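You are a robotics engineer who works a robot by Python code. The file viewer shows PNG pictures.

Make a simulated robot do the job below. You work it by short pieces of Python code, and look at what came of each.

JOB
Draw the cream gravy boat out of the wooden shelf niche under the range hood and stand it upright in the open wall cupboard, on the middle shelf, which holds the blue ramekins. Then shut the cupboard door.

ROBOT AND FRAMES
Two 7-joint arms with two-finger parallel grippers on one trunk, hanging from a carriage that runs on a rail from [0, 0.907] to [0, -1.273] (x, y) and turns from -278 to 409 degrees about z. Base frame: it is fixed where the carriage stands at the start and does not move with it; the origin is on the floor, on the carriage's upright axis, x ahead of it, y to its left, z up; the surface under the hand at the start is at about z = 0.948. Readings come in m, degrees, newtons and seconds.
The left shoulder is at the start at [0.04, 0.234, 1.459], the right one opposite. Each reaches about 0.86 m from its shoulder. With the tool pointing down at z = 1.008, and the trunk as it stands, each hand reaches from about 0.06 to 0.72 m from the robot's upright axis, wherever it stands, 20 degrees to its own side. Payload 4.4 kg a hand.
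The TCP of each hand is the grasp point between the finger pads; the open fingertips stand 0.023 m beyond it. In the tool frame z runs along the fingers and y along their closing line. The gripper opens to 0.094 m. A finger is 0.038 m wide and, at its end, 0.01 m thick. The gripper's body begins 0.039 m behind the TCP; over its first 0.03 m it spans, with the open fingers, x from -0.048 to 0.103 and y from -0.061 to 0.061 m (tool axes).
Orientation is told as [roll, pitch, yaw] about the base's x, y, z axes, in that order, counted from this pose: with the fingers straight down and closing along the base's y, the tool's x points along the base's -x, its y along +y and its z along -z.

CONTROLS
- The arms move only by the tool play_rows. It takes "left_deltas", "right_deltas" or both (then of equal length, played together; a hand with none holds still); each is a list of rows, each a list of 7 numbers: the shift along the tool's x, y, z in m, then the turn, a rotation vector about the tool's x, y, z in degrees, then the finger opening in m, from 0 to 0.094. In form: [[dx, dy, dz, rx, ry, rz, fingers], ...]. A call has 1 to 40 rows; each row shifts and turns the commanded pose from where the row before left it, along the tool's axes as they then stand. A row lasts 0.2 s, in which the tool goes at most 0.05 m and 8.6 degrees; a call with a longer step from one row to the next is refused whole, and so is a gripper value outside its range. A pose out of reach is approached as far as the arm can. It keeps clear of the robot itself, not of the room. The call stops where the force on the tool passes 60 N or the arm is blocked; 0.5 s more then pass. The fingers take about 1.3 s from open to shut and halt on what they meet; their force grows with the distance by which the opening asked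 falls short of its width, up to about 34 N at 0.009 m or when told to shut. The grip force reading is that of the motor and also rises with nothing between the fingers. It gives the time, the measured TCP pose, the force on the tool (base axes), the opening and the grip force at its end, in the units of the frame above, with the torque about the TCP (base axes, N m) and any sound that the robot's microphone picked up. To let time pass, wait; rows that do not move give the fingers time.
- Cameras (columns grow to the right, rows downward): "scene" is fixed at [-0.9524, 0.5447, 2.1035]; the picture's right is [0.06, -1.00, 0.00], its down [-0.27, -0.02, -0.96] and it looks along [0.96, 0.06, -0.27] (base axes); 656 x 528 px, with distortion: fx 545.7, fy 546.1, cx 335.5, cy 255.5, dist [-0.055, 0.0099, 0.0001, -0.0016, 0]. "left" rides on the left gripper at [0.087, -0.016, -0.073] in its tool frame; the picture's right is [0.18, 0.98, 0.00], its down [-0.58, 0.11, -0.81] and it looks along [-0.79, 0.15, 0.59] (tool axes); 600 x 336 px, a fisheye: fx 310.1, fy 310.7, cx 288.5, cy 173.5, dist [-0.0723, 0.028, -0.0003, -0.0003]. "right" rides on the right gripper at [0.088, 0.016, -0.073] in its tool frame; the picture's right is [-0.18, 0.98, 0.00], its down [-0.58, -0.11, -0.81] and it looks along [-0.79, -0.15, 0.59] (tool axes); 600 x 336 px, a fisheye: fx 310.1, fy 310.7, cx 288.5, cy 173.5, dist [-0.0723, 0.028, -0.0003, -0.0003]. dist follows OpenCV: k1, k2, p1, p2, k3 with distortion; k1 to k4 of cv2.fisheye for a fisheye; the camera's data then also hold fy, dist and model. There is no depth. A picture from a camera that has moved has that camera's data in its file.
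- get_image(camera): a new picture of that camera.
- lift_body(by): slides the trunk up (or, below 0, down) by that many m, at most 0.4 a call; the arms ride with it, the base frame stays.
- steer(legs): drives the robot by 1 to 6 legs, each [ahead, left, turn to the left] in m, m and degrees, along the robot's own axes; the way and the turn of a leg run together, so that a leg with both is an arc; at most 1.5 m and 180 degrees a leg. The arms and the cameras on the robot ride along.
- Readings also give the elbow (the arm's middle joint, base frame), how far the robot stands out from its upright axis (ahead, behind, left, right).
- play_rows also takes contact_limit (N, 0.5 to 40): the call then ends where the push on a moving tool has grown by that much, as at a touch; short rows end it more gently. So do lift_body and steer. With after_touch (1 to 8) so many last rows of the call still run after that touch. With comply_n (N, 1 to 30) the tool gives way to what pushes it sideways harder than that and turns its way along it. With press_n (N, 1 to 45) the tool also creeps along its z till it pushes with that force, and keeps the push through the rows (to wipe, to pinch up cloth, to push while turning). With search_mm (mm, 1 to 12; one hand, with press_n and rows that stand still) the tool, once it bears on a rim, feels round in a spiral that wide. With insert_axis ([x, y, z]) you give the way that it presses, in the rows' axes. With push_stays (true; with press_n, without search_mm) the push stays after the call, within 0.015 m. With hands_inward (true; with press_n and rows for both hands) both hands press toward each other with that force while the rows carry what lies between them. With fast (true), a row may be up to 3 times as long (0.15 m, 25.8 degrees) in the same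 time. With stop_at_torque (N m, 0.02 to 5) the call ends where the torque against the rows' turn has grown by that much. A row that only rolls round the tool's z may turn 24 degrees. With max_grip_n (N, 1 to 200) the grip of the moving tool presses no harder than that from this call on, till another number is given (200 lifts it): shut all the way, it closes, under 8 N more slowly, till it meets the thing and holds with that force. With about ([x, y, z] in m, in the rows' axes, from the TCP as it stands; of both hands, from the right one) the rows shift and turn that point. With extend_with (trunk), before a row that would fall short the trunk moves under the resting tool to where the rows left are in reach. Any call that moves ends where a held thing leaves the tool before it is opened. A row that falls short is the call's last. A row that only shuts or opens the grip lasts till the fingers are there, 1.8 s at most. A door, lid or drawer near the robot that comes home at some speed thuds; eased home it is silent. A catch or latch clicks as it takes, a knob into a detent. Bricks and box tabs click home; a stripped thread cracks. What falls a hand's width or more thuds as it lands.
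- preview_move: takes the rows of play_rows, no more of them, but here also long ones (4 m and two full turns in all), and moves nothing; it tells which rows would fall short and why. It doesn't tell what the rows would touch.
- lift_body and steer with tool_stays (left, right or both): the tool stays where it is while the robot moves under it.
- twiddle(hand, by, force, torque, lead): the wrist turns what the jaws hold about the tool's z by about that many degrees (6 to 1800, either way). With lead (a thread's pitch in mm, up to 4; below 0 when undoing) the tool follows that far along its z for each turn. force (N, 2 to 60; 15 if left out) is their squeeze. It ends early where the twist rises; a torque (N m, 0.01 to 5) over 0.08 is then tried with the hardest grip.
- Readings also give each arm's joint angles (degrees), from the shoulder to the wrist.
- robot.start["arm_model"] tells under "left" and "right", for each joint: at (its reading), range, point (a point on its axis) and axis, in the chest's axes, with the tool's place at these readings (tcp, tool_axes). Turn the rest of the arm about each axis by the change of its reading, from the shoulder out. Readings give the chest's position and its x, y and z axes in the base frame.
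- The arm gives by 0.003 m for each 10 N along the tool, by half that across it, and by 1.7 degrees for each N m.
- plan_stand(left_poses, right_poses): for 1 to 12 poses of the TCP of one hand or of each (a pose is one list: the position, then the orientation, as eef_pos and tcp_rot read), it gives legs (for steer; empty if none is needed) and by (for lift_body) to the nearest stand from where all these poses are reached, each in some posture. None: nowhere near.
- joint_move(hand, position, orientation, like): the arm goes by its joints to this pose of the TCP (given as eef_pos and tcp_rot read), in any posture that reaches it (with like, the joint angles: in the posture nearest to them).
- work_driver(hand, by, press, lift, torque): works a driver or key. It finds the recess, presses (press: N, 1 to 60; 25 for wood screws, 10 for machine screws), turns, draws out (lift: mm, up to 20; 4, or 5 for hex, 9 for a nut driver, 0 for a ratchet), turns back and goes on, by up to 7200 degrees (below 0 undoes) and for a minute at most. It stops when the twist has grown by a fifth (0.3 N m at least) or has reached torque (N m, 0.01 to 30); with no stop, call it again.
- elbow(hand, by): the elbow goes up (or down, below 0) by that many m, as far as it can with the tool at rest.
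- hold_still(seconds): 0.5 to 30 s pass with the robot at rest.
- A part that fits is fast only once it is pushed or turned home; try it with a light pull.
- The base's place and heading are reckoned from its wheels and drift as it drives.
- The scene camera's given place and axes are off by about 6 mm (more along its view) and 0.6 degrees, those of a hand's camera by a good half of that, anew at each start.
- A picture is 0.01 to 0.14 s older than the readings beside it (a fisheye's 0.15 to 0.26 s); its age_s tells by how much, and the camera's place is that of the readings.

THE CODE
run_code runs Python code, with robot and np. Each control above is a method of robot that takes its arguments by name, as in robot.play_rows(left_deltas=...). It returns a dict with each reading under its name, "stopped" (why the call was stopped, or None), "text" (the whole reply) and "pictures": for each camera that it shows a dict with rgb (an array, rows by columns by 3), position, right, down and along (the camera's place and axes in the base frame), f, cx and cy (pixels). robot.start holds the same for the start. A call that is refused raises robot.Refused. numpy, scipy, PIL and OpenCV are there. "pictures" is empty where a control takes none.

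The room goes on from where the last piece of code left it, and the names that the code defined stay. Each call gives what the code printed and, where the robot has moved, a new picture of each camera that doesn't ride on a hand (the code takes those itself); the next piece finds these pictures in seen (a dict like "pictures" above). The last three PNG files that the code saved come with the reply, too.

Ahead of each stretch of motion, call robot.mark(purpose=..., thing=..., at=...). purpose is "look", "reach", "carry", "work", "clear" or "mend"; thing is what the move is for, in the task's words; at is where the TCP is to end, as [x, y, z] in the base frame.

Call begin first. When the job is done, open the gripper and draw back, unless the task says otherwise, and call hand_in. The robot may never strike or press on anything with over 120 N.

Request:
begin()

```text
The code runs in /workdir/runs/start0.
clock: 0.0
left_eef_pos: [0.2066, 0.3165, 1.7621]
left_tcp_rot: [0.1, -0.1, 0.0]
left_ft_force: [-0.6, 1.1, 0.9]
left_ft_torque: [0.02, -0.01, 0.03]
left_opening: 0.0942
left_grasp_force: 0.0
left_joint angles: [21.2, 144.0, 25.1, 99.6, -22.3, 115.2, -151.2]
left_elbow: [-0.0458, 0.4447, 1.756]
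right_eef_pos: [0.3055, 0.0572, 1.7626]
right_tcp_rot: [0.0, 0.0, -0.1]
right_ft_force: [-0.7, 1.1, 0.4]
right_ft_torque: [0.0, 0.0, 0.06]
right_opening: 0.0944
right_grasp_force: 0.0
right_joint angles: [143.3, 3.0, -78.4, 69.9, -39.7, 115.2, -95.2]
right_elbow: [0.2582, -0.2227, 1.766]
trunk travel left (down, up): [-0.596, 0.174]
robot x, y, heading: [-0.0, -0.0018, -0.1]
stands out: [0.354, 0.121, 0.526, 0.299]
chest position: [0.0001, -0.0003, 1.4598]
chest axes: [[1.0, 0.0, 0.0], [0.0, 1.0, 0.0], [0.0, 0.0, 1.0]]
at 0 s; pictures: scene
```

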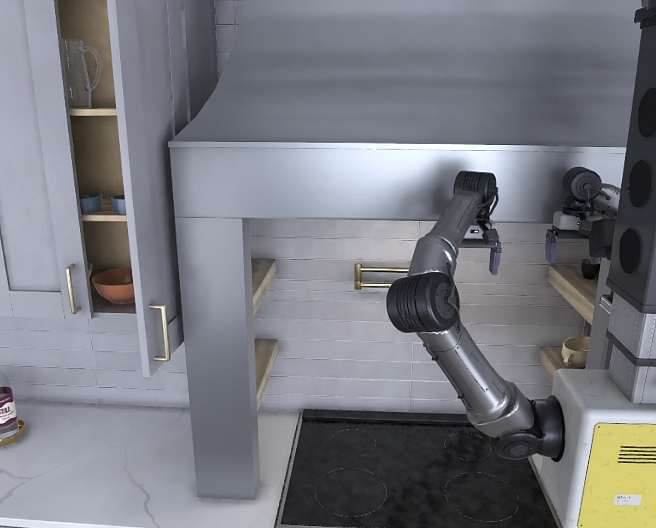

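```python
from PIL import Image
import cv2
print(robot.start.keys())
print(robot.start['arm_model'])
P={}
for c in ['scene','left','right']:
    r=robot.get_image(camera=c)
    p=r['pictures'][c]; P[c]=p
    print(c,{k:v for k,v in p.items() if k!='rgb'})
    im=Image.fromarray(p['rgb']); im=im.resize((im.width*2,im.height*2),Image.LANCZOS); im.save(f'{c}.png')
```

```text
dict_keys(['stopped', 'text', 'clock', 'left_eef_pos', 'left_tcp_rot', 'left_ft_force', 'left_ft_torque', 'left_opening', 'left_grasp_force', 'left_joint angles', 'left_elbow', 'right_eef_pos', 'right_tcp_rot', 'right_ft_force', 'right_ft_torque', 'right_opening', 'right_grasp_force', 'right_joint angles', 'right_elbow', 'trunk travel left (down, up)', 'robot x, y, heading', 'stands out', 'chest position', 'chest axes', 'pictures', 'arm_model'])
{'left': {'at': [21.17, 143.96, 25.09, 99.59, -22.32, 115.16, -151.18], 'range': [[-66.0, 170.0], [-23.0, 147.0], [-147.0, 147.0], [2.0, 144.0], [-164.0, 164.0], [-115.0, 115.0], [-172.0, 172.0]], 'point': [[0.04, 0.1614, 0.0], [0.04, 0.2344, 0.0], [0.0072, 0.3005, 0.0847], [-0.0457, 0.444, 0.2999], [0.0317, 0.4149, 0.3705], [0.2071, 0.3184, 0.4648], [0.2072, 0.3183, 0.4098]], 'axis': [[0.0, -1.0, 0.0], [0.9325, 0.0, 0.3611], [0.292, -0.5884, -0.754], [0.5879, 0.7323, -0.3438], [-0.7925, 0.4361, -0.4263], [0.4822, 0.876, -0.0002], [-0.001, 0.0008, 1.0]], 'slides': [False, False, False, False, False, False, False], 'tcp': [0.2073, 0.3182, 0.3028], 'tool_axes': [[-1.0, 0.0003, -0.001], [0.0003, 1.0, -0.0008], [0.001, -0.0008, -1.0]]}, 'right': {'at': [143.3, 3.02, -78.41, 69.89, -39.69, 115.17, -95.22], 'range': [[-66.0, 170.0], [-23.0, 147.0], [-147.0, 147.0], [2.0, 144.0], [-164.0, 164.0], [-115.0, 115.0], [-172.0, 172.0]], 'point': [[0.04, -0.1614, 0.0], [0.04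, -0.2343, 0.0], [0.107, -0.2403, 0.09], [0.2594, -0.2235, 0.3049], [0.287, -0.1418, 0.3712], [0.3053, 0.0575, 0.4657], [0.3054, 0.0576, 0.4107]], 'axis': [[0.0, -1.0, 0.0], [0.8018, 0.0, -0.5976], [0.5968, -0.0527, 0.8007], [-0.7918, -0.2006, 0.5769], [0.0829, 0.9005, 0.4269], [-0.9958, 0.092, -0.0008], [0.001, 0.0017, -1.0]], 'slides': [False, False, False, False, False, False, False], 'tcp': [0.3055, 0.0578, 0.3037], 'tool_axes': [[-1.0, 0.001, -0.001], [0.001, 1.0, 0.0017], [0.001, 0.0017, -1.0]]}}
scene {'position': array([-0.9524,  0.5447,  2.1035]), 'right': array([ 0.0646, -0.9979,  0.    ]), 'down': array([-0.2679, -0.0173, -0.9633]), 'along': array([ 0.9613,  0.0623, -0.2684]), 'f': 545.7, 'cx': 335.5, 'cy': 255.5, 'fy': 546.1, 'dist': array([-0.055 ,  0.0099,  0.0001, -0.0016,  0.    ]), 'model': 'radial', 'age_s': 0.033}
left {'position': array([0.1186, 0.3026, 1.8349]), 'right': array([-0.1842,  0.983 , -0.0014]), 'down': array([0.5809, 0.1099, 0.8065]), 'along': array([ 0.7928,  0.1478, -0.5913]), 'f': 310.1, 'cx': 288.5, 'cy': 173.5, 'fy': 310.7, 'dist': array([-0.0723,  0.028 , -0.0003, -0.0003]), 'model': 'fisheye', 'age_s': 0.184}
right {'position': array([0.2182, 0.0741, 1.8351]), 'right': array([0.1854, 0.9826, 0.0011]), 'down': array([ 0.5801, -0.1105,  0.8071]), 'along': array([ 0.7931, -0.1491, -0.5905]), 'f': 310.1, 'cx': 288.5, 'cy': 173.5, 'fy': 310.7, 'dist': array([-0.0723,  0.028 , -0.0003, -0.0003]), 'model': 'fisheye', 'age_s': 0.174}
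at 0 s; pictures: scene.png, left.png, right.png
```

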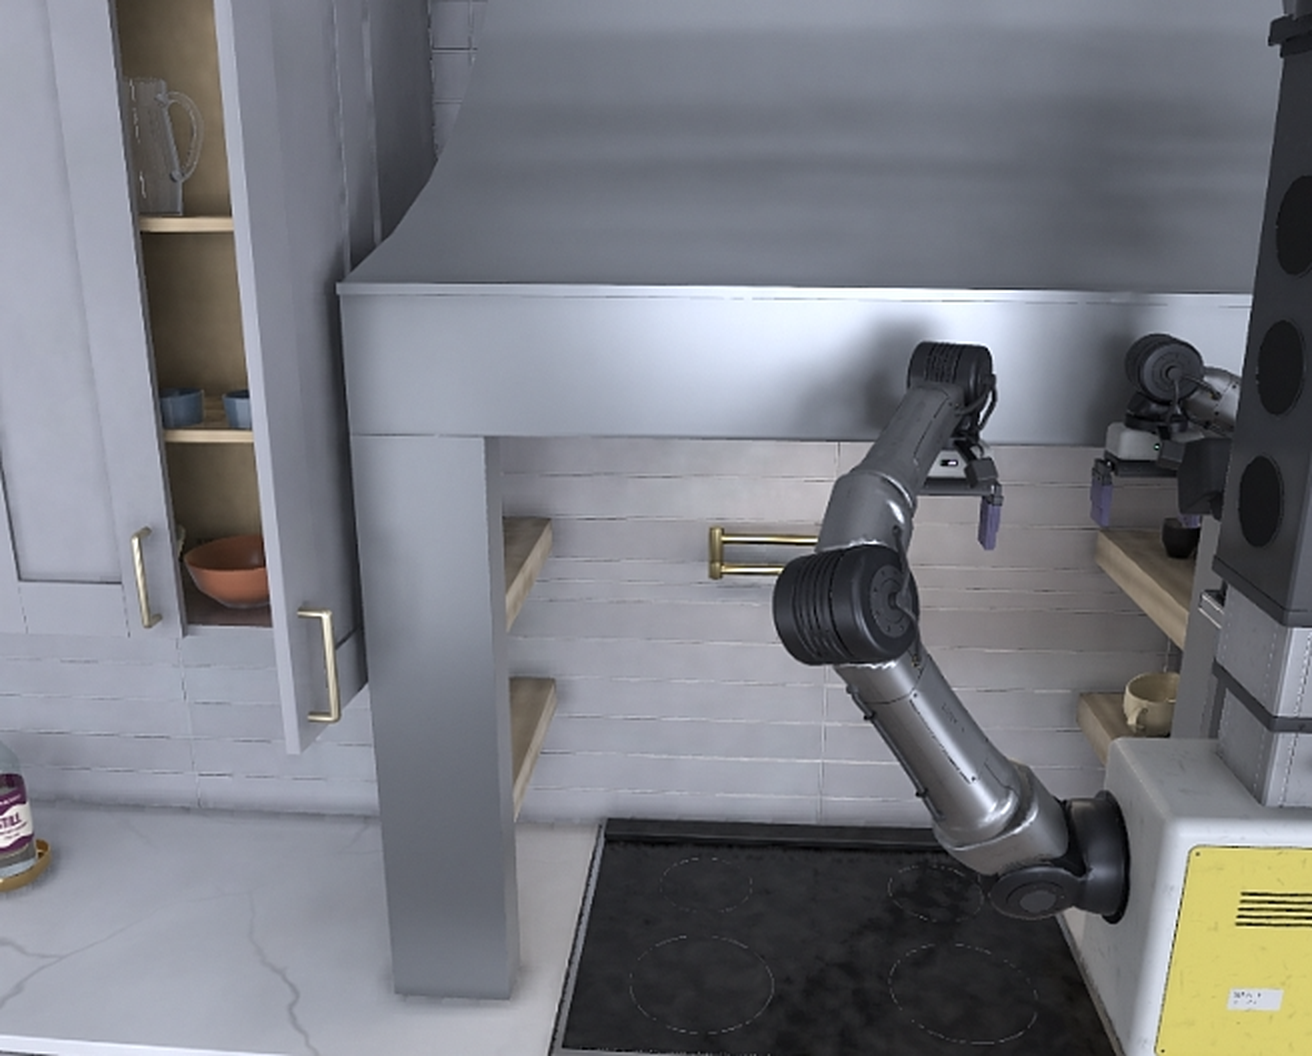

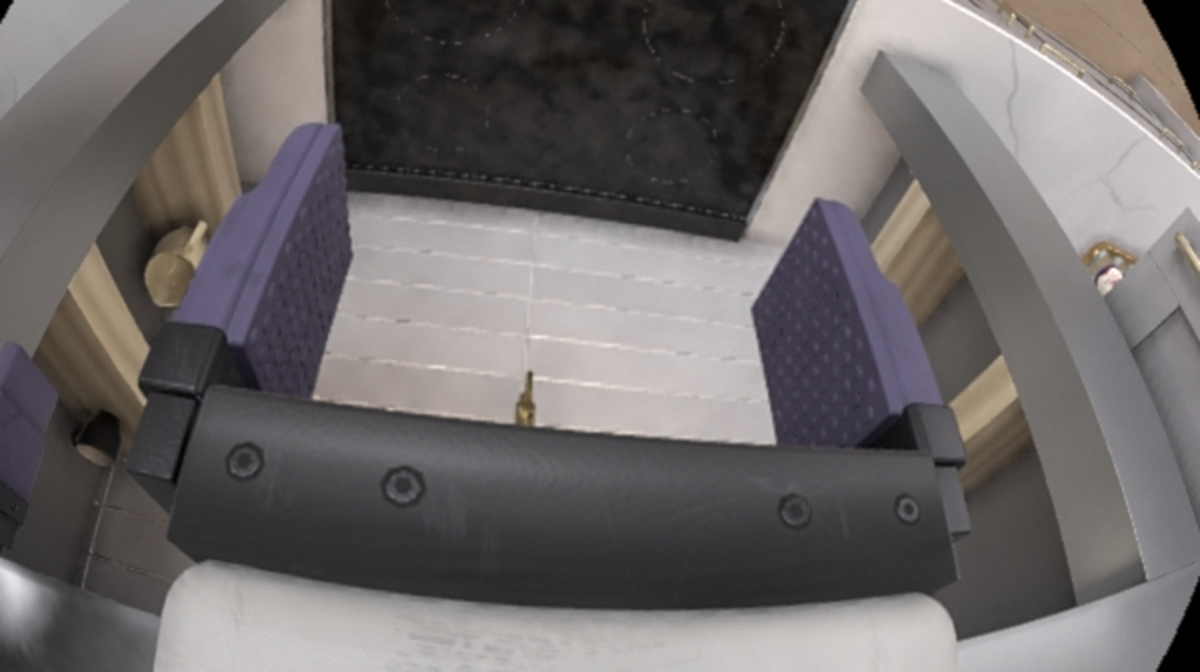

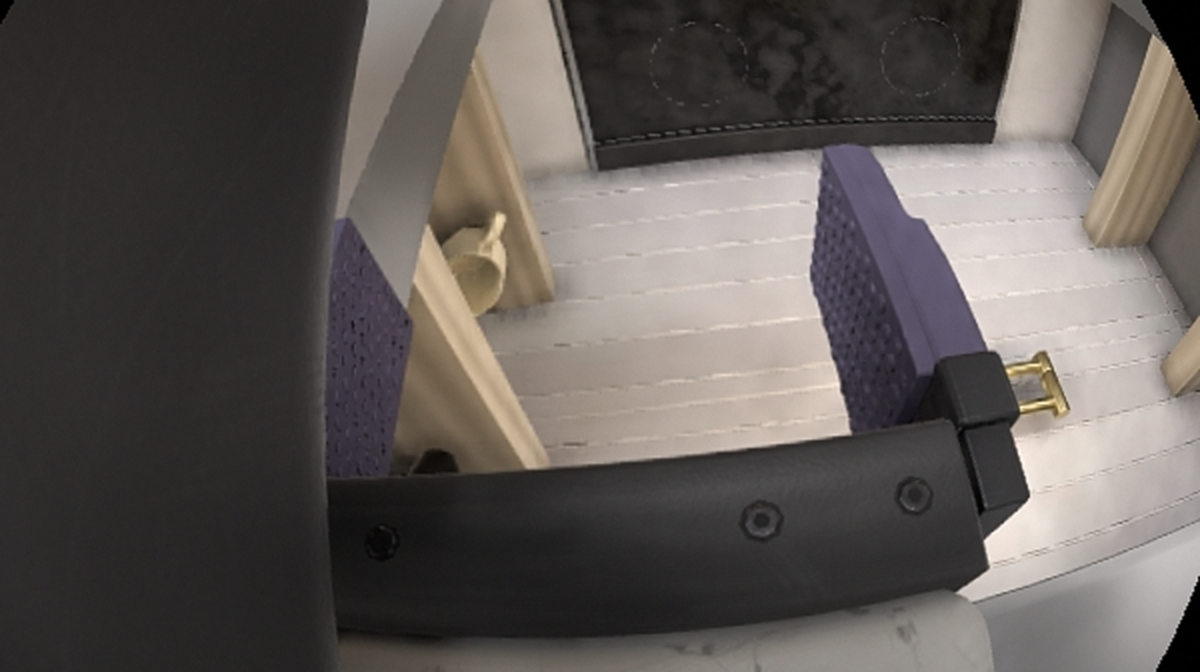

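```python
from scipy.spatial.transform import Rotation as Rot
def Kmat(p): return np.array([[p['f'],0,p['cx']],[0,p['fy'],p['cy']],[0,0,1.]])
def ray(p,u,v):
    pt=np.array([[[u,v]]],float)
    if p['model']=='fisheye':
        n=cv2.fisheye.undistortPoints(pt,Kmat(p),np.array(p['dist'],float))[0,0]
    else:
        n=cv2.undistortPoints(pt,Kmat(p),np.array(p['dist'],float))[0,0]
    d=n[0]*np.array(p['right'])+n[1]*np.array(p['down'])+np.array(p['along'])
    return np.array(p['position'],float),d/np.linalg.norm(d)
def proj(p,X):
    X=np.atleast_2d(np.array(X,float))-p['position']
    C=np.stack([X@p['right'],X@p['down'],X@p['along']],1)
    if p['model']=='fisheye':
        r=np.hypot(C[:,0],C[:,1])+1e-12; th=np.arctan2(r,C[:,2]); k=p['dist']
        td=th*(1+k[0]*th**2+k[1]*th**4+k[2]*th**6+k[3]*th**8)
        return np.stack([p['cx']+p['f']*td*C[:,0]/r,p['cy']+p['fy']*td*C[:,1]/r],1)
    return cv2.projectPoints(C,np.zeros(3),np.zeros(3),Kmat(p),np.array(p['dist'],float))[0][:,0]
def tri(*obs):
    A=np.zeros((3,3));b=np.zeros(3);rs=[]
    for p,u,v in obs:
        o,d=ray(p,u,v);M=np.eye(3)-np.outer(d,d);A+=M;b+=M@o;rs.append((o,M))
    X=np.linalg.solve(A,b)
    return X.round(4),[round(float(np.linalg.norm(M@(X-o))),4) for o,M in rs]
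def onplane(p,u,v,ax,val):
    o,d=ray(p,u,v);t=(val-o[ax])/d[ax];return (o+t*d).round(4)
def crop(p,x0,y0,x1,y1,s,name,pts=None,grid=10,gamma=1.0):
    a=p['rgb'][y0:y1,x0:x1]
    if gamma!=1: a=(255*(a/255.)**gamma).astype(np.uint8)
    im=cv2.resize(a,None,fx=s,fy=s,interpolation=cv2.INTER_CUBIC)
    im=np.ascontiguousarray(im)
    if grid:
        for x in range((x0//grid+1)*grid,x1,grid):
            X=int((x-x0+.5)*s);cv2.line(im,(X,0),(X,8),(255,0,0),1);cv2.putText(im,str(x),(X-12,20),0,0.38,(255,0,0),1)
        for y in range((y0//grid+1)*grid,y1,grid):
            Y=int((y-y0+.5)*s);cv2.line(im,(0,Y),(8,Y),(255,0,0),1);cv2.putText(im,str(y),(10,Y+4),0,0.38,(255,0,0),1)
        for x in range((x0//grid+1)*grid,x1,grid):
            for y in range((y0//grid+1)*grid,y1,grid):
                cv2.circle(im,(int((x-x0+.5)*s),int((y-y0+.5)*s)),1,(255,0,0),-1)
    if pts is not None:
        for u,v in proj(p,pts):
            if np.isfinite(u) and abs(u)<5000 and abs(v)<5000: cv2.circle(im,(int((u-x0+.5)*s),int((v-y0+.5)*s)),2,(0,255,0),-1)
    Image.fromarray(im).save(name)
crop(P['scene'],520,240,620,390,8,'a.png')
crop(P['left'],20,20,140,250,5,'b.png')
crop(P['right'],190,10,310,250,5,'c.png')
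```

```text
at 0 s; pictures: a.png, b.png, c.png
```

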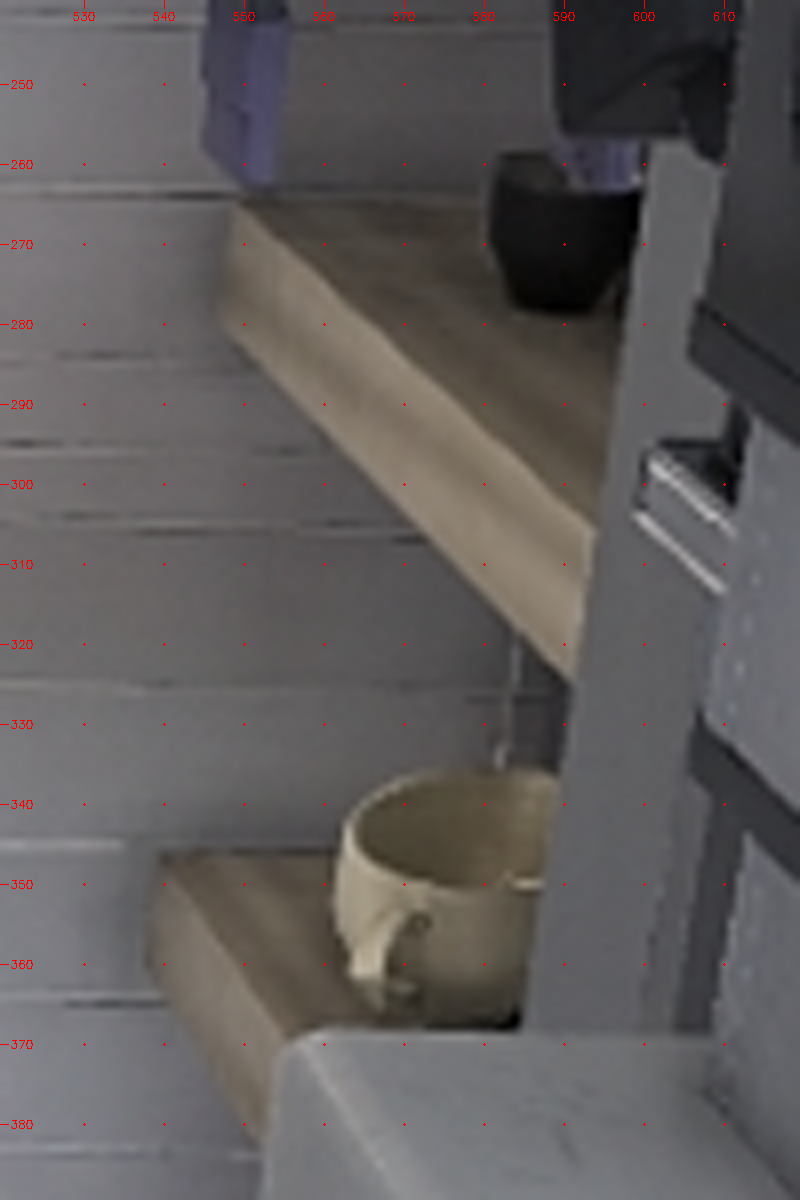

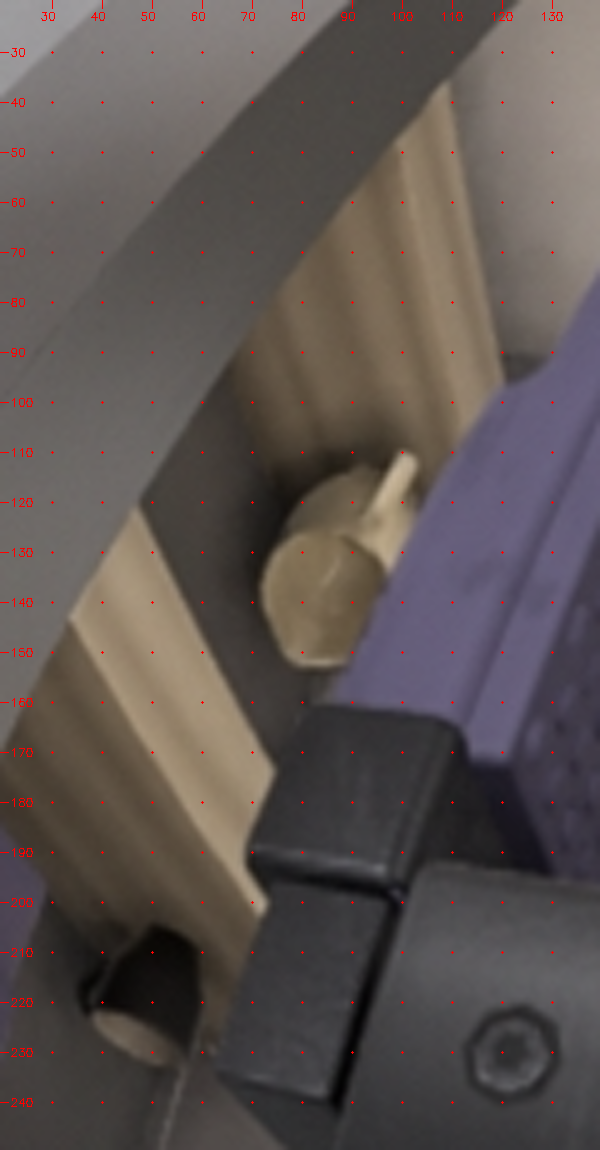

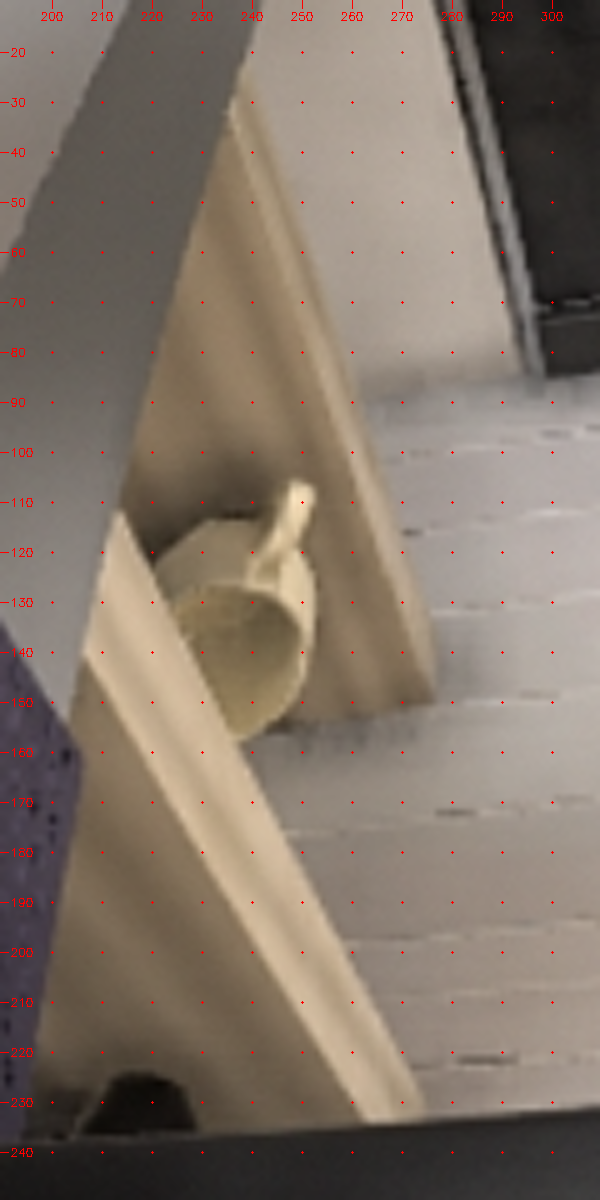

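```python
S,L,R=P['scene'],P['left'],P['right']
print('handle root',tri((S,570.5,352),(L,93,126),(R,241.5,124)))
print('handle outer',tri((S,565,360),(L,101,111),(R,250,107)))
print('shelf back corner top',tri((S,539.5,346),(R,275.5,150.5)))
print('black cup',tri((S,589,270),(L,51,215)))
crop(S,40,0,200,200,5,'a.png',gamma=0.7)
crop(S,40,190,200,390,5,'b.png',gamma=0.7)
crop(L,400,0,600,336,4,'c.png',gamma=0.8)
```

```text
handle root (array([ 0.6742, -0.1135,  1.3414]), [0.0071, 0.0035, 0.0056])
handle outer (array([ 0.6354, -0.0836,  1.3293]), [0.0067, 0.0076, 0.0073])
shelf back corner top (array([ 0.8689, -0.0782,  1.2689]), [0.0075, 0.0075])
black cup (array([ 0.6741, -0.1287,  1.6122]), [0.0052, 0.0052])
at 0 s; pictures: a.png, b.png, c.png
```

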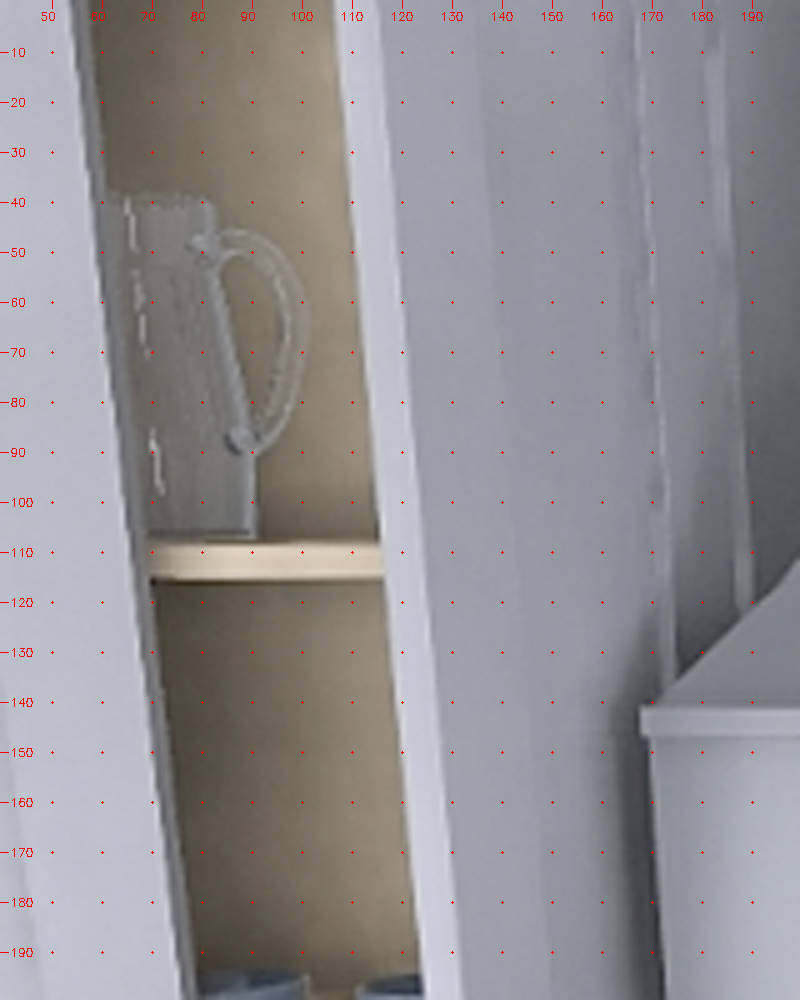

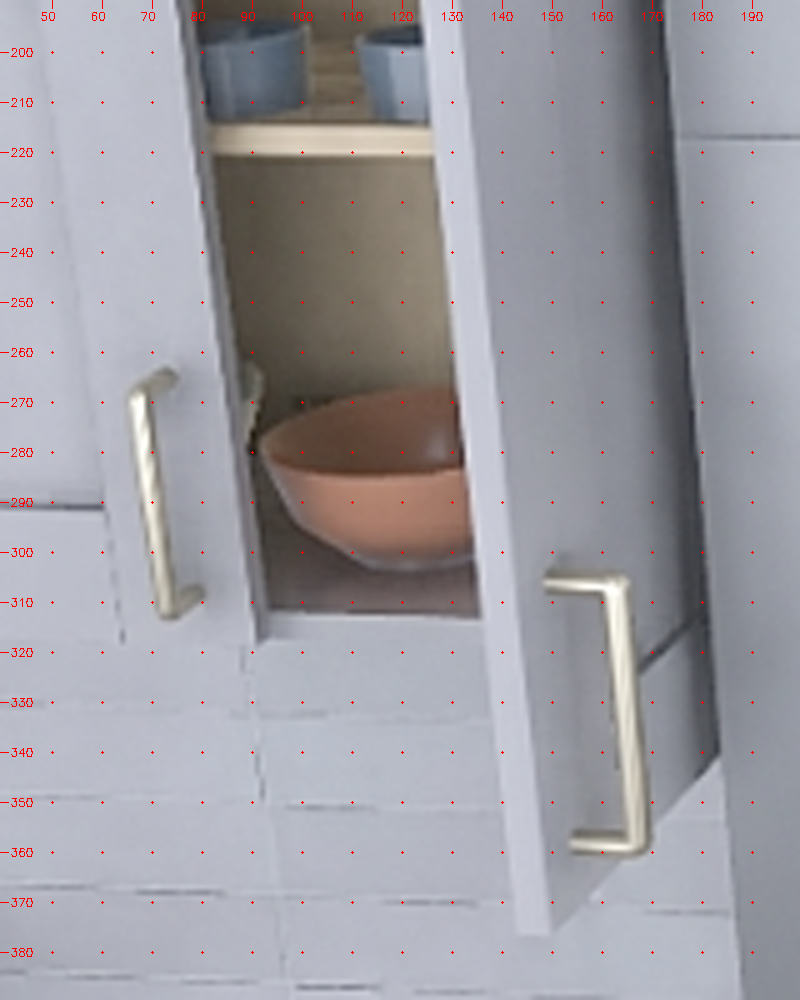

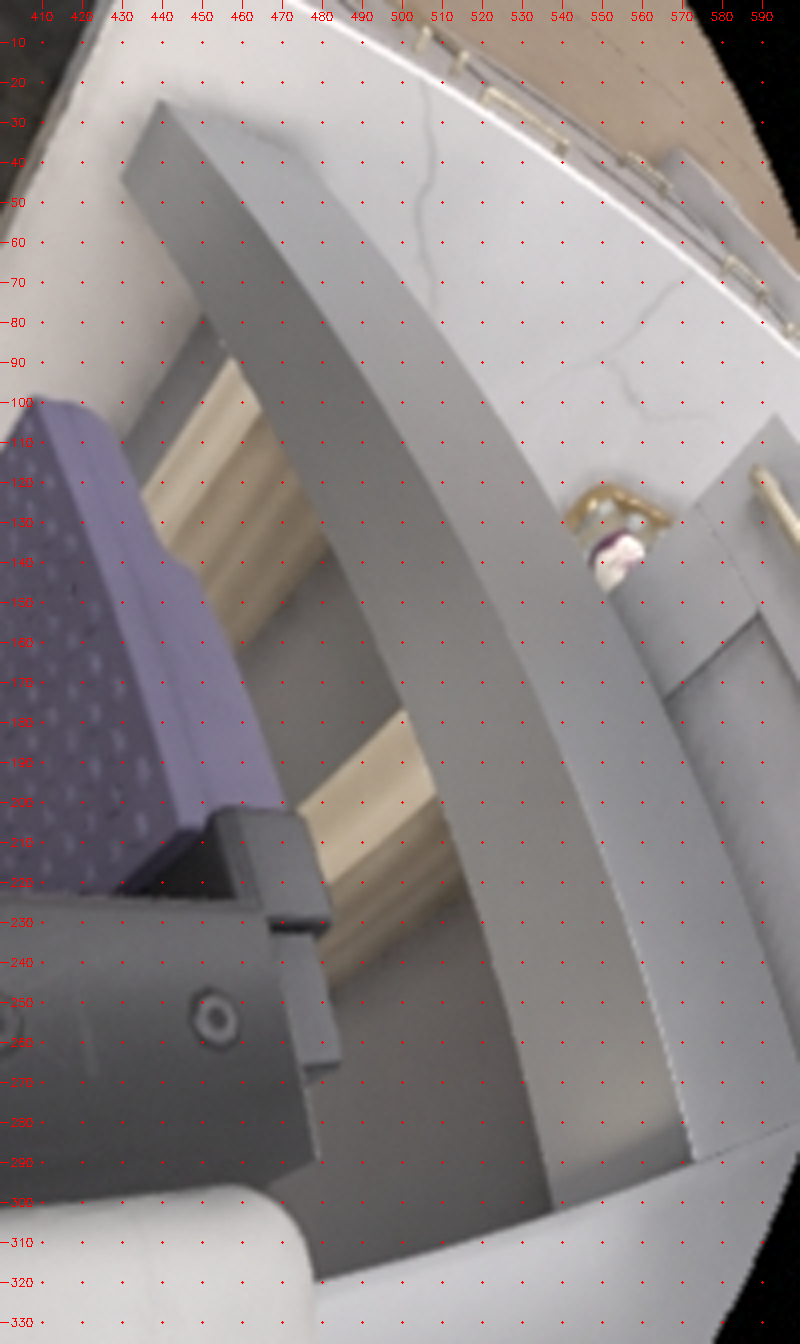

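```python
crop(S,170,190,400,420,5,'a.png',gamma=0.8)
crop(S,170,390,400,528,5,'b.png',gamma=0.8)
crop(R,400,0,600,250,5,'c.png',gamma=0.8)
```

```text
at 0 s; pictures: a.png, b.png, c.png
```

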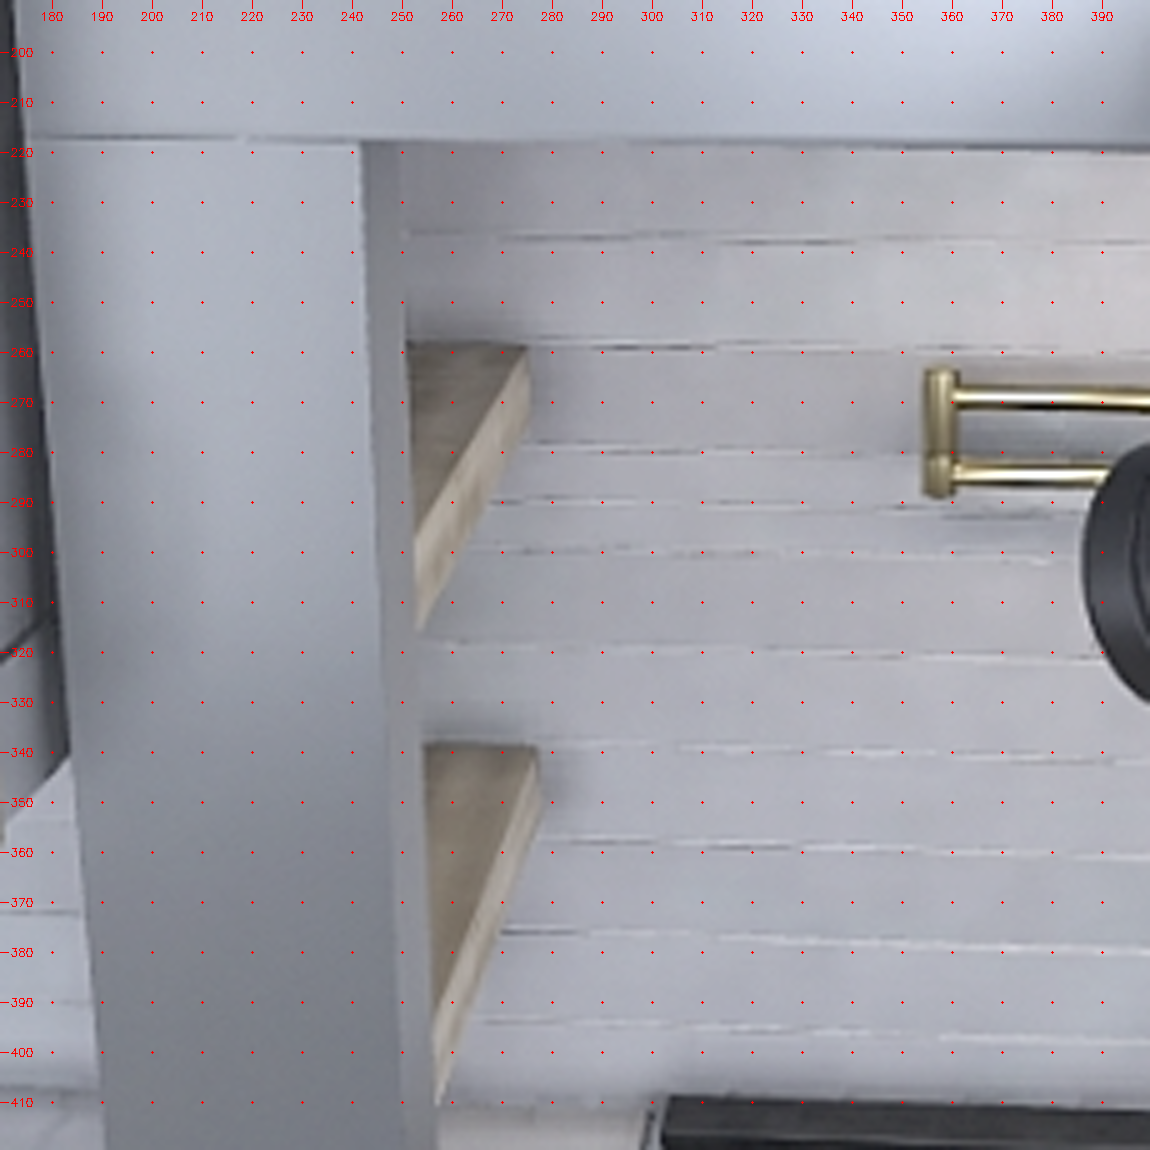

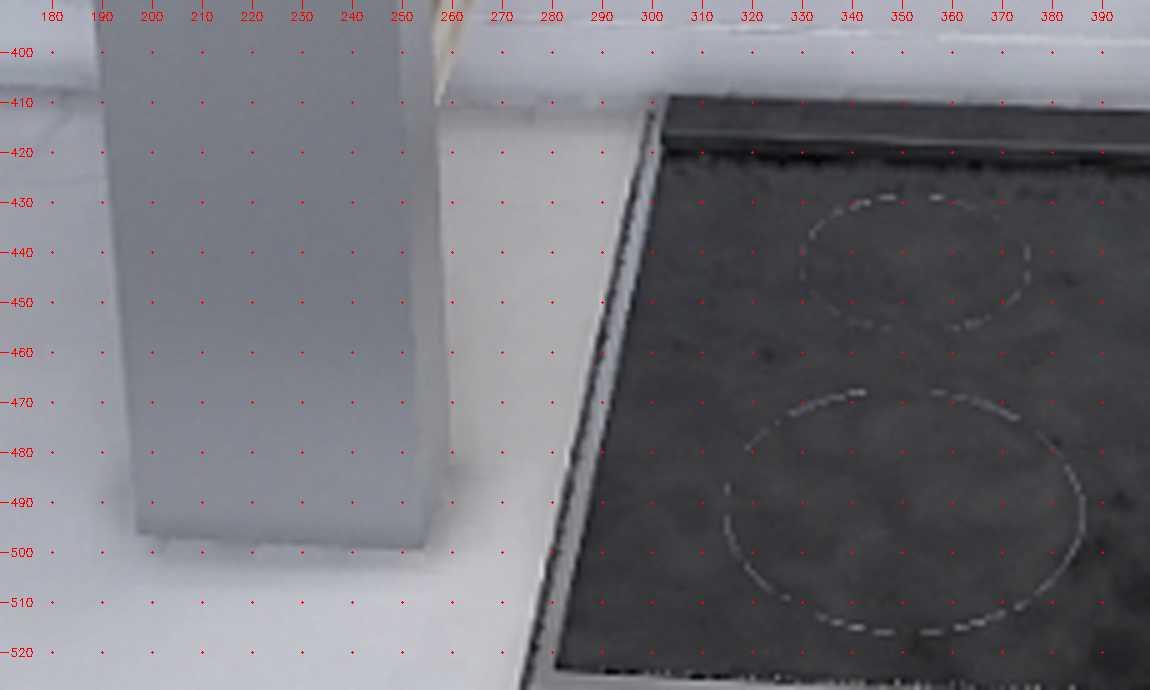

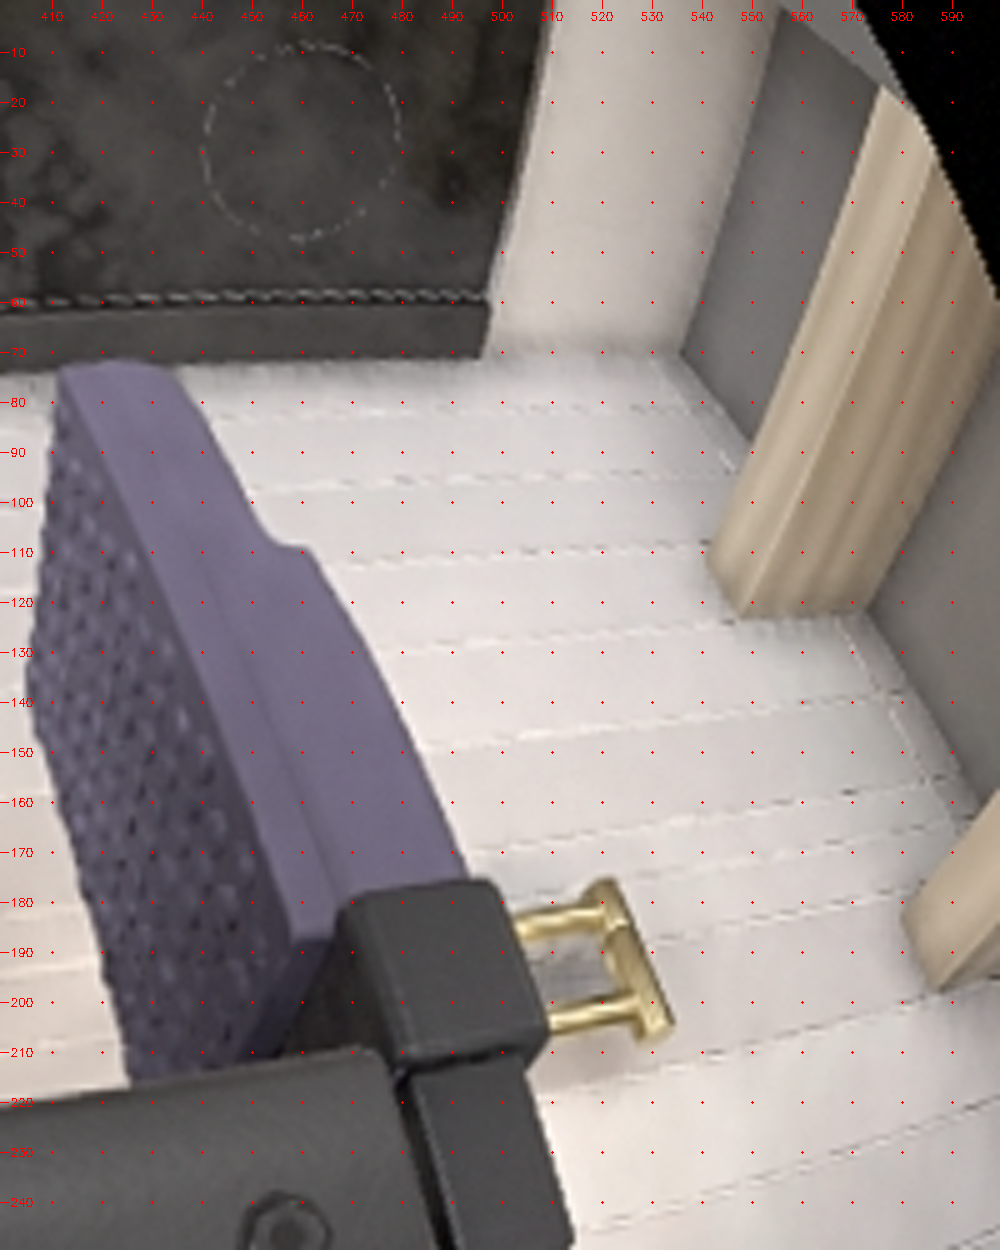

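```python
F={
'legL foot front inner':[(S,254.5,499),(L,439.5,24.5)],
'legL top front inner':[(S,241.5,217.7),(L,573,290)],
'shelfL low back top':[(S,277.3,339),(R,548,123)],
'shelfL up back top':[(S,275.3,259),(R,587.5,197.5)],
'cooktop back left':[(S,303,408.5),(R,496,71),(L,369.5,120)],
'burner BL':[(S,352.5,442),(R,460,28),(L,335.5,72.5)],
'potfiller top':[(S,358,264),(R,531,205)],
'potfiller bot':[(S,357.5,288),(R,520,177)],
'shelfR low back top':[(S,539.5,346),(R,275.5,150.5)],
'door bottom outer corner':[(S,150,376.5),(L,593.5,103)],
'door handle low':[(S,167,358.5),(L,589,117.5)],
'handle root':[(S,570.5,352),(L,93,126),(R,241.5,124)],
}
for k,v in F.items(): print(k,tri(*v))
for u,v in [(254.5,499),(197,496),(259.5,483),(303,408.5),(280.5,523),(0,518),(100,524)]:
    print((u,v),onplane(S,u,v,2,0.948),onplane(S,u,v,2,0.94))
```

```text
legL foot front inner (array([0.399 , 0.87  , 0.9525]), [0.0094, 0.0094])
legL top front inner (array([0.4042, 0.8752, 1.8158]), [0.0053, 0.0053])
shelfL low back top (array([0.8832, 0.8759, 1.2582]), [0.0092, 0.0092])
shelfL up back top (array([0.8824, 0.876 , 1.5664]), [0.0079, 0.0079])
cooktop back left (array([0.8738, 0.7768, 0.9727]), [0.0161, 0.0063, 0.0101])
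burner BL (array([0.6915, 0.5801, 0.9611]), [0.0149, 0.0063, 0.0087])
potfiller top (array([0.8388, 0.5822, 1.5661]), [0.0083, 0.0083])
potfiller bot (array([0.8367, 0.5821, 1.4803]), [0.0082, 0.0082])
shelfR low back top (array([ 0.8689, -0.0782,  1.2689]), [0.0075, 0.0075])
door bottom outer corner (array([0.2236, 1.0778, 1.4497]), [0.0071, 0.0071])
door handle low (array([0.2528, 1.0419, 1.4848]), [0.0078, 0.0078])
handle root (array([ 0.6742, -0.1135,  1.3414]), [0.0071, 0.0035, 0.0056])
(254.5, 499) [0.4135 0.88   0.948 ] [0.423  0.8823 0.94  ]
(197, 496) [0.4133 1.059  0.948 ] [0.4228 1.0626 0.94  ]
(259.5, 483) [0.4875 0.8793 0.948 ] [0.4975 0.8816 0.94  ]
(303, 408.5) [0.9371 0.7953 0.948 ] [0.9502 0.797  0.94  ]
(280.5, 523) [0.3197 0.7849 0.948 ] [0.3285 0.7866 0.94  ]
(0, 518) [0.269  1.6062 0.948 ] [0.2775 1.6135 0.94  ]
(100, 524) [0.274  1.3017 0.948 ] [0.2825 1.307  0.94  ]
at 0 s; pictures: none, as the robot has not moved
```

```python
crop(S,430,150,630,300,6,'a.png',gamma=0.7)
crop(L,140,0,440,130,4,'b.png',gamma=0.6)
crop(R,260,0,420,110,6,'c.png',gamma=0.6)
```

```text
at 0 s; pictures: a.png, b.png, c.png
```

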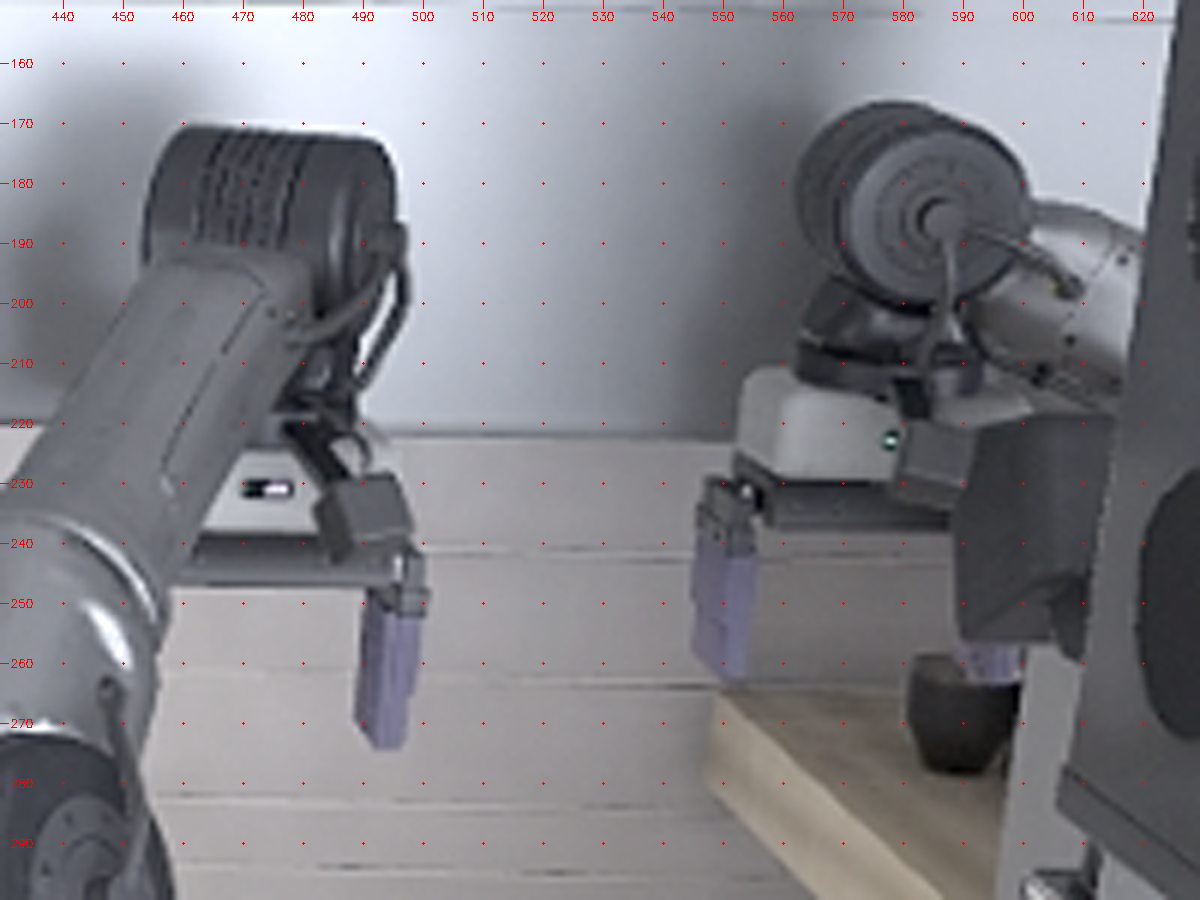

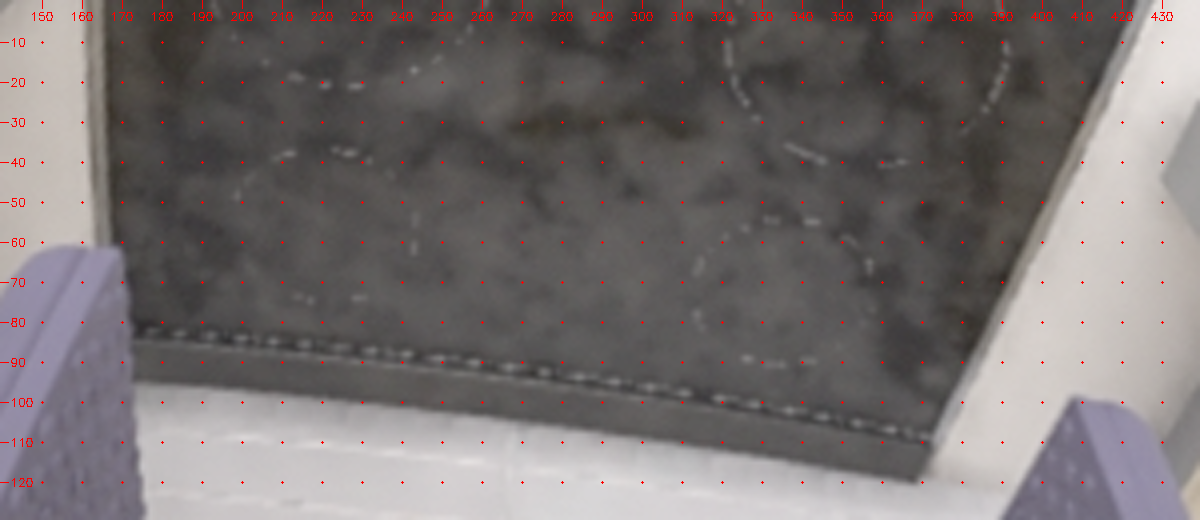

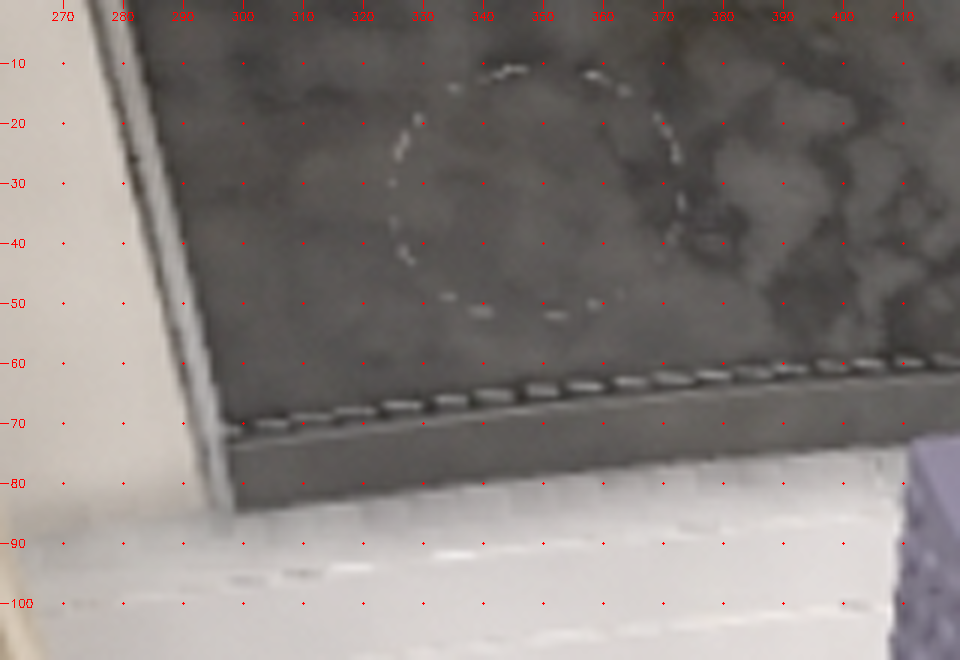

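```python
from scipy.optimize import least_squares
S['cam']='S';L['cam']='L';R['cam']='R'
def corr(p,c):
    A=np.stack([p['right'],p['down'],p['along']],1)
    U,_,Vt=np.linalg.svd(A);A=U@Vt
    B=A@Rot.from_rotvec(c[:3]).as_matrix()
    q=dict(p);q['position']=p['position']+A@c[3:];q['right'],q['down'],q['along']=B.T
    return q
def BA(pts,init,priors={},verbose=True):
    names=list(init);cams=['S','L','R']
    sig={'S':[np.radians(.5)]*3+[.005,.005,.01],'L':[np.radians(.3)]*3+[.003]*3,'R':[np.radians(.3)]*3+[.003]*3}
    def unpack(x):
        return {c:x[6*i:6*i+6] for i,c in enumerate(cams)},dict(zip(names,x[18:]))
    def f(x,show=False):
        C,V=unpack(x);r=[];cache={}
        for c in cams:r+=list(C[c]/sig[c])
        for k,(m,s) in priors.items(): r.append((V[k]-m)/s)
        for e,obs in pts:
            X=eval(e,{'np':np},V)
            for p,u,v in obs:
                if id(p) not in cache: cache[id(p)]=corr(p,C[p['cam']])
                d=proj(cache[id(p)],X)[0]-[u,v];r+=list(d/0.6)
                if show and np.abs(d).max()>0.8: print(e,p['cam'],d.round(1))
        return np.array(r)
    s=least_squares(f,np.r_[np.zeros(18),[init[n] for n in names]],loss='soft_l1',f_scale=2,x_scale=0.01)
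    C,V=unpack(s.x);sd=np.sqrt(np.diag(np.linalg.pinv(s.jac.T@s.jac)))
    if verbose:
        f(s.x,True)
        for c in cams: print(c,np.degrees(C[c][:3]).round(2),C[c][3:].round(4))
        print(', '.join(f'{n}={V[n]:.4f}±{sd[18+i]:.3f}' for i,n in enumerate(names)))
    return C,V
PTS=[
('(xh,yli,zc)',[(S,254.5,499),(L,439.5,24.5)]),
('(xh,ylo,zc)',[(S,197,496)]),
('(xlb,yli,zc)',[(L,430,43.5)]),
('(xh,yli,zh)',[(S,241.5,217.7),(L,573,290)]),
('(xh,ylo,zh)',[(S,174.7,216.6)]),
('(xw,ysl,zs1)',[(S,277.3,339),(R,548,123)]),
('(xw,ysl,zs2)',[(S,275.3,259),(R,587.5,197.5)]),
('(xw,ysl,zs2-th)',[(R,580,183.5)]),
('(xw,ysl,zs1-th)',[(R,541,112.5)]),
('(xw,ypl,zs1)',[(R,572,122)]),
('(xw,ypl,zc)',[(R,535.5,70)]),
('(xw,ysr,zs1)',[(S,539.5,346),(R,275.5,150.5)]),
('(xw,ysr,zs2)',[(S,548.7,264.7)]),
('(xk,ykl,zk)',[(S,303,408.5),(R,496,71),(L,368.7,120.2)]),
('(xb,ybl,zb)',[(S,352.5,442),(R,460,28),(L,335.5,73)]),
('(xb,ybr,zb)',[(R,349,32),(L,220,56.7)]),
('(xp,yp,zp1)',[(S,358,264),(R,531,205)]),
('(xp,yp,zp2)',[(S,357.5,288),(R,520,177)]),
('(xd,yd,zd)',[(S,150,376.5),(L,593.5,103)]),
('(xdh,ydh,zdh)',[(S,167,358.5),(L,589,117.5)]),
('(xdh,ydh,zdh2)',[(S,163,306)]),
('(xc,yc,zd)',[(S,91,318.5)]),
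('(hx,hy,hz)',[(S,570.5,352),(L,93,126),(R,241.5,124)]),
('(0.2066-0.016+e1,0.3165-0.052,1.7621-0.023)',[(S,494.3,274.3)]),
('(0.3055-0.016+e1,0.0572+0.052,1.7626-0.023)',[(S,551.7,263.3)]),
]
INIT=dict(xh=.4,yli=.875,zc=.945,ylo=1.05,xlb=.48,zh=1.81,xw=.88,ysl=.875,zs1=1.26,zs2=1.57,th=.05,ypl=1.03,ysr=-.08,xk=.87,ykl=.78,zk=.97,xb=.69,ybl=.58,zb=.95,ybr=.2,xp=.84,yp=.58,zp1=1.57,zp2=1.48,xd=.22,yd=1.08,zd=1.45,xdh=.25,ydh=1.04,zdh=1.48,zdh2=1.6,xc=.55,yc=1.4,hx=.67,hy=-.11,hz=1.34,e1=0)
C,V=BA(PTS,INIT,{'zb':(.948,.004),'e1':(0,.003)})
Sc,Lc,Rc=corr(S,C['S']),corr(L,C['L']),corr(R,C['R'])
```

```text
S [-0.36  0.36 -0.21] [-0.001   0.002  -0.0024]
L [-0.09  0.13 -0.08] [ 0.0006 -0.0002  0.0002]
R [-0.03 -0.21  0.14] [-0.0002  0.0002  0.0008]
xh=0.3960±0.004, yli=0.8657±0.004, zc=0.9452±0.005, ylo=1.0416±0.005, xlb=0.4803±0.005, zh=1.8114±0.002, xw=0.8838±0.006, ysl=0.8668±0.005, zs1=1.2516±0.004, zs2=1.5594±0.003, th=0.0531±0.002, ypl=1.0171±0.007, ysr=-0.0919±0.003, xk=0.8776±0.007, ykl=0.7727±0.005, zk=0.9647±0.006, xb=0.6977±0.004, ybl=0.5782±0.003, zb=0.9494±0.004, ybr=0.1778±0.003, xp=0.8326±0.005, yp=0.5725±0.003, zp1=1.5618±0.003, zp2=1.4758±0.003, xd=0.2193±0.004, yd=1.0709±0.005, zd=1.4461±0.003, xdh=0.2480±0.004, ydh=1.0338±0.005, zdh=1.4818±0.003, zdh2=1.6219±0.003, xc=0.5654±0.008, yc=1.3975±0.008, hx=0.6980±0.006, hy=-0.1313±0.004, hz=1.3183±0.005, e1=-0.0002±0.003
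at 0 s; pictures: none, as the robot has not moved
```

```python
for n,(u,v) in dict(midtopL=(82,214.5),midtopR=(126,214.5),midbot=(100,220.5),uptop=(90,107.5),upbot=(90,115.3),floor=(110,312.5)).items(): print(n,onplane(Sc,u,v,0,0.595))
crop(S,550,325,600,380,16,'a.png',grid=5,gamma=0.8)
crop(L,62,100,117,160,15,'b.png',grid=5,gamma=0.8)
crop(R,210,100,265,162,15,'c.png',grid=5,gamma=0.8)
```

```text
midtopL [0.595  1.401  1.7705]
midtopR [0.595  1.2631 1.7725]
midbot [0.595  1.3463 1.7529]
uptop [0.595  1.3399 2.0828]
upbot [0.595  1.3423 2.0611]
floor [0.595  1.3484 1.4561]
at 0 s; pictures: a.png, b.png, c.png
```

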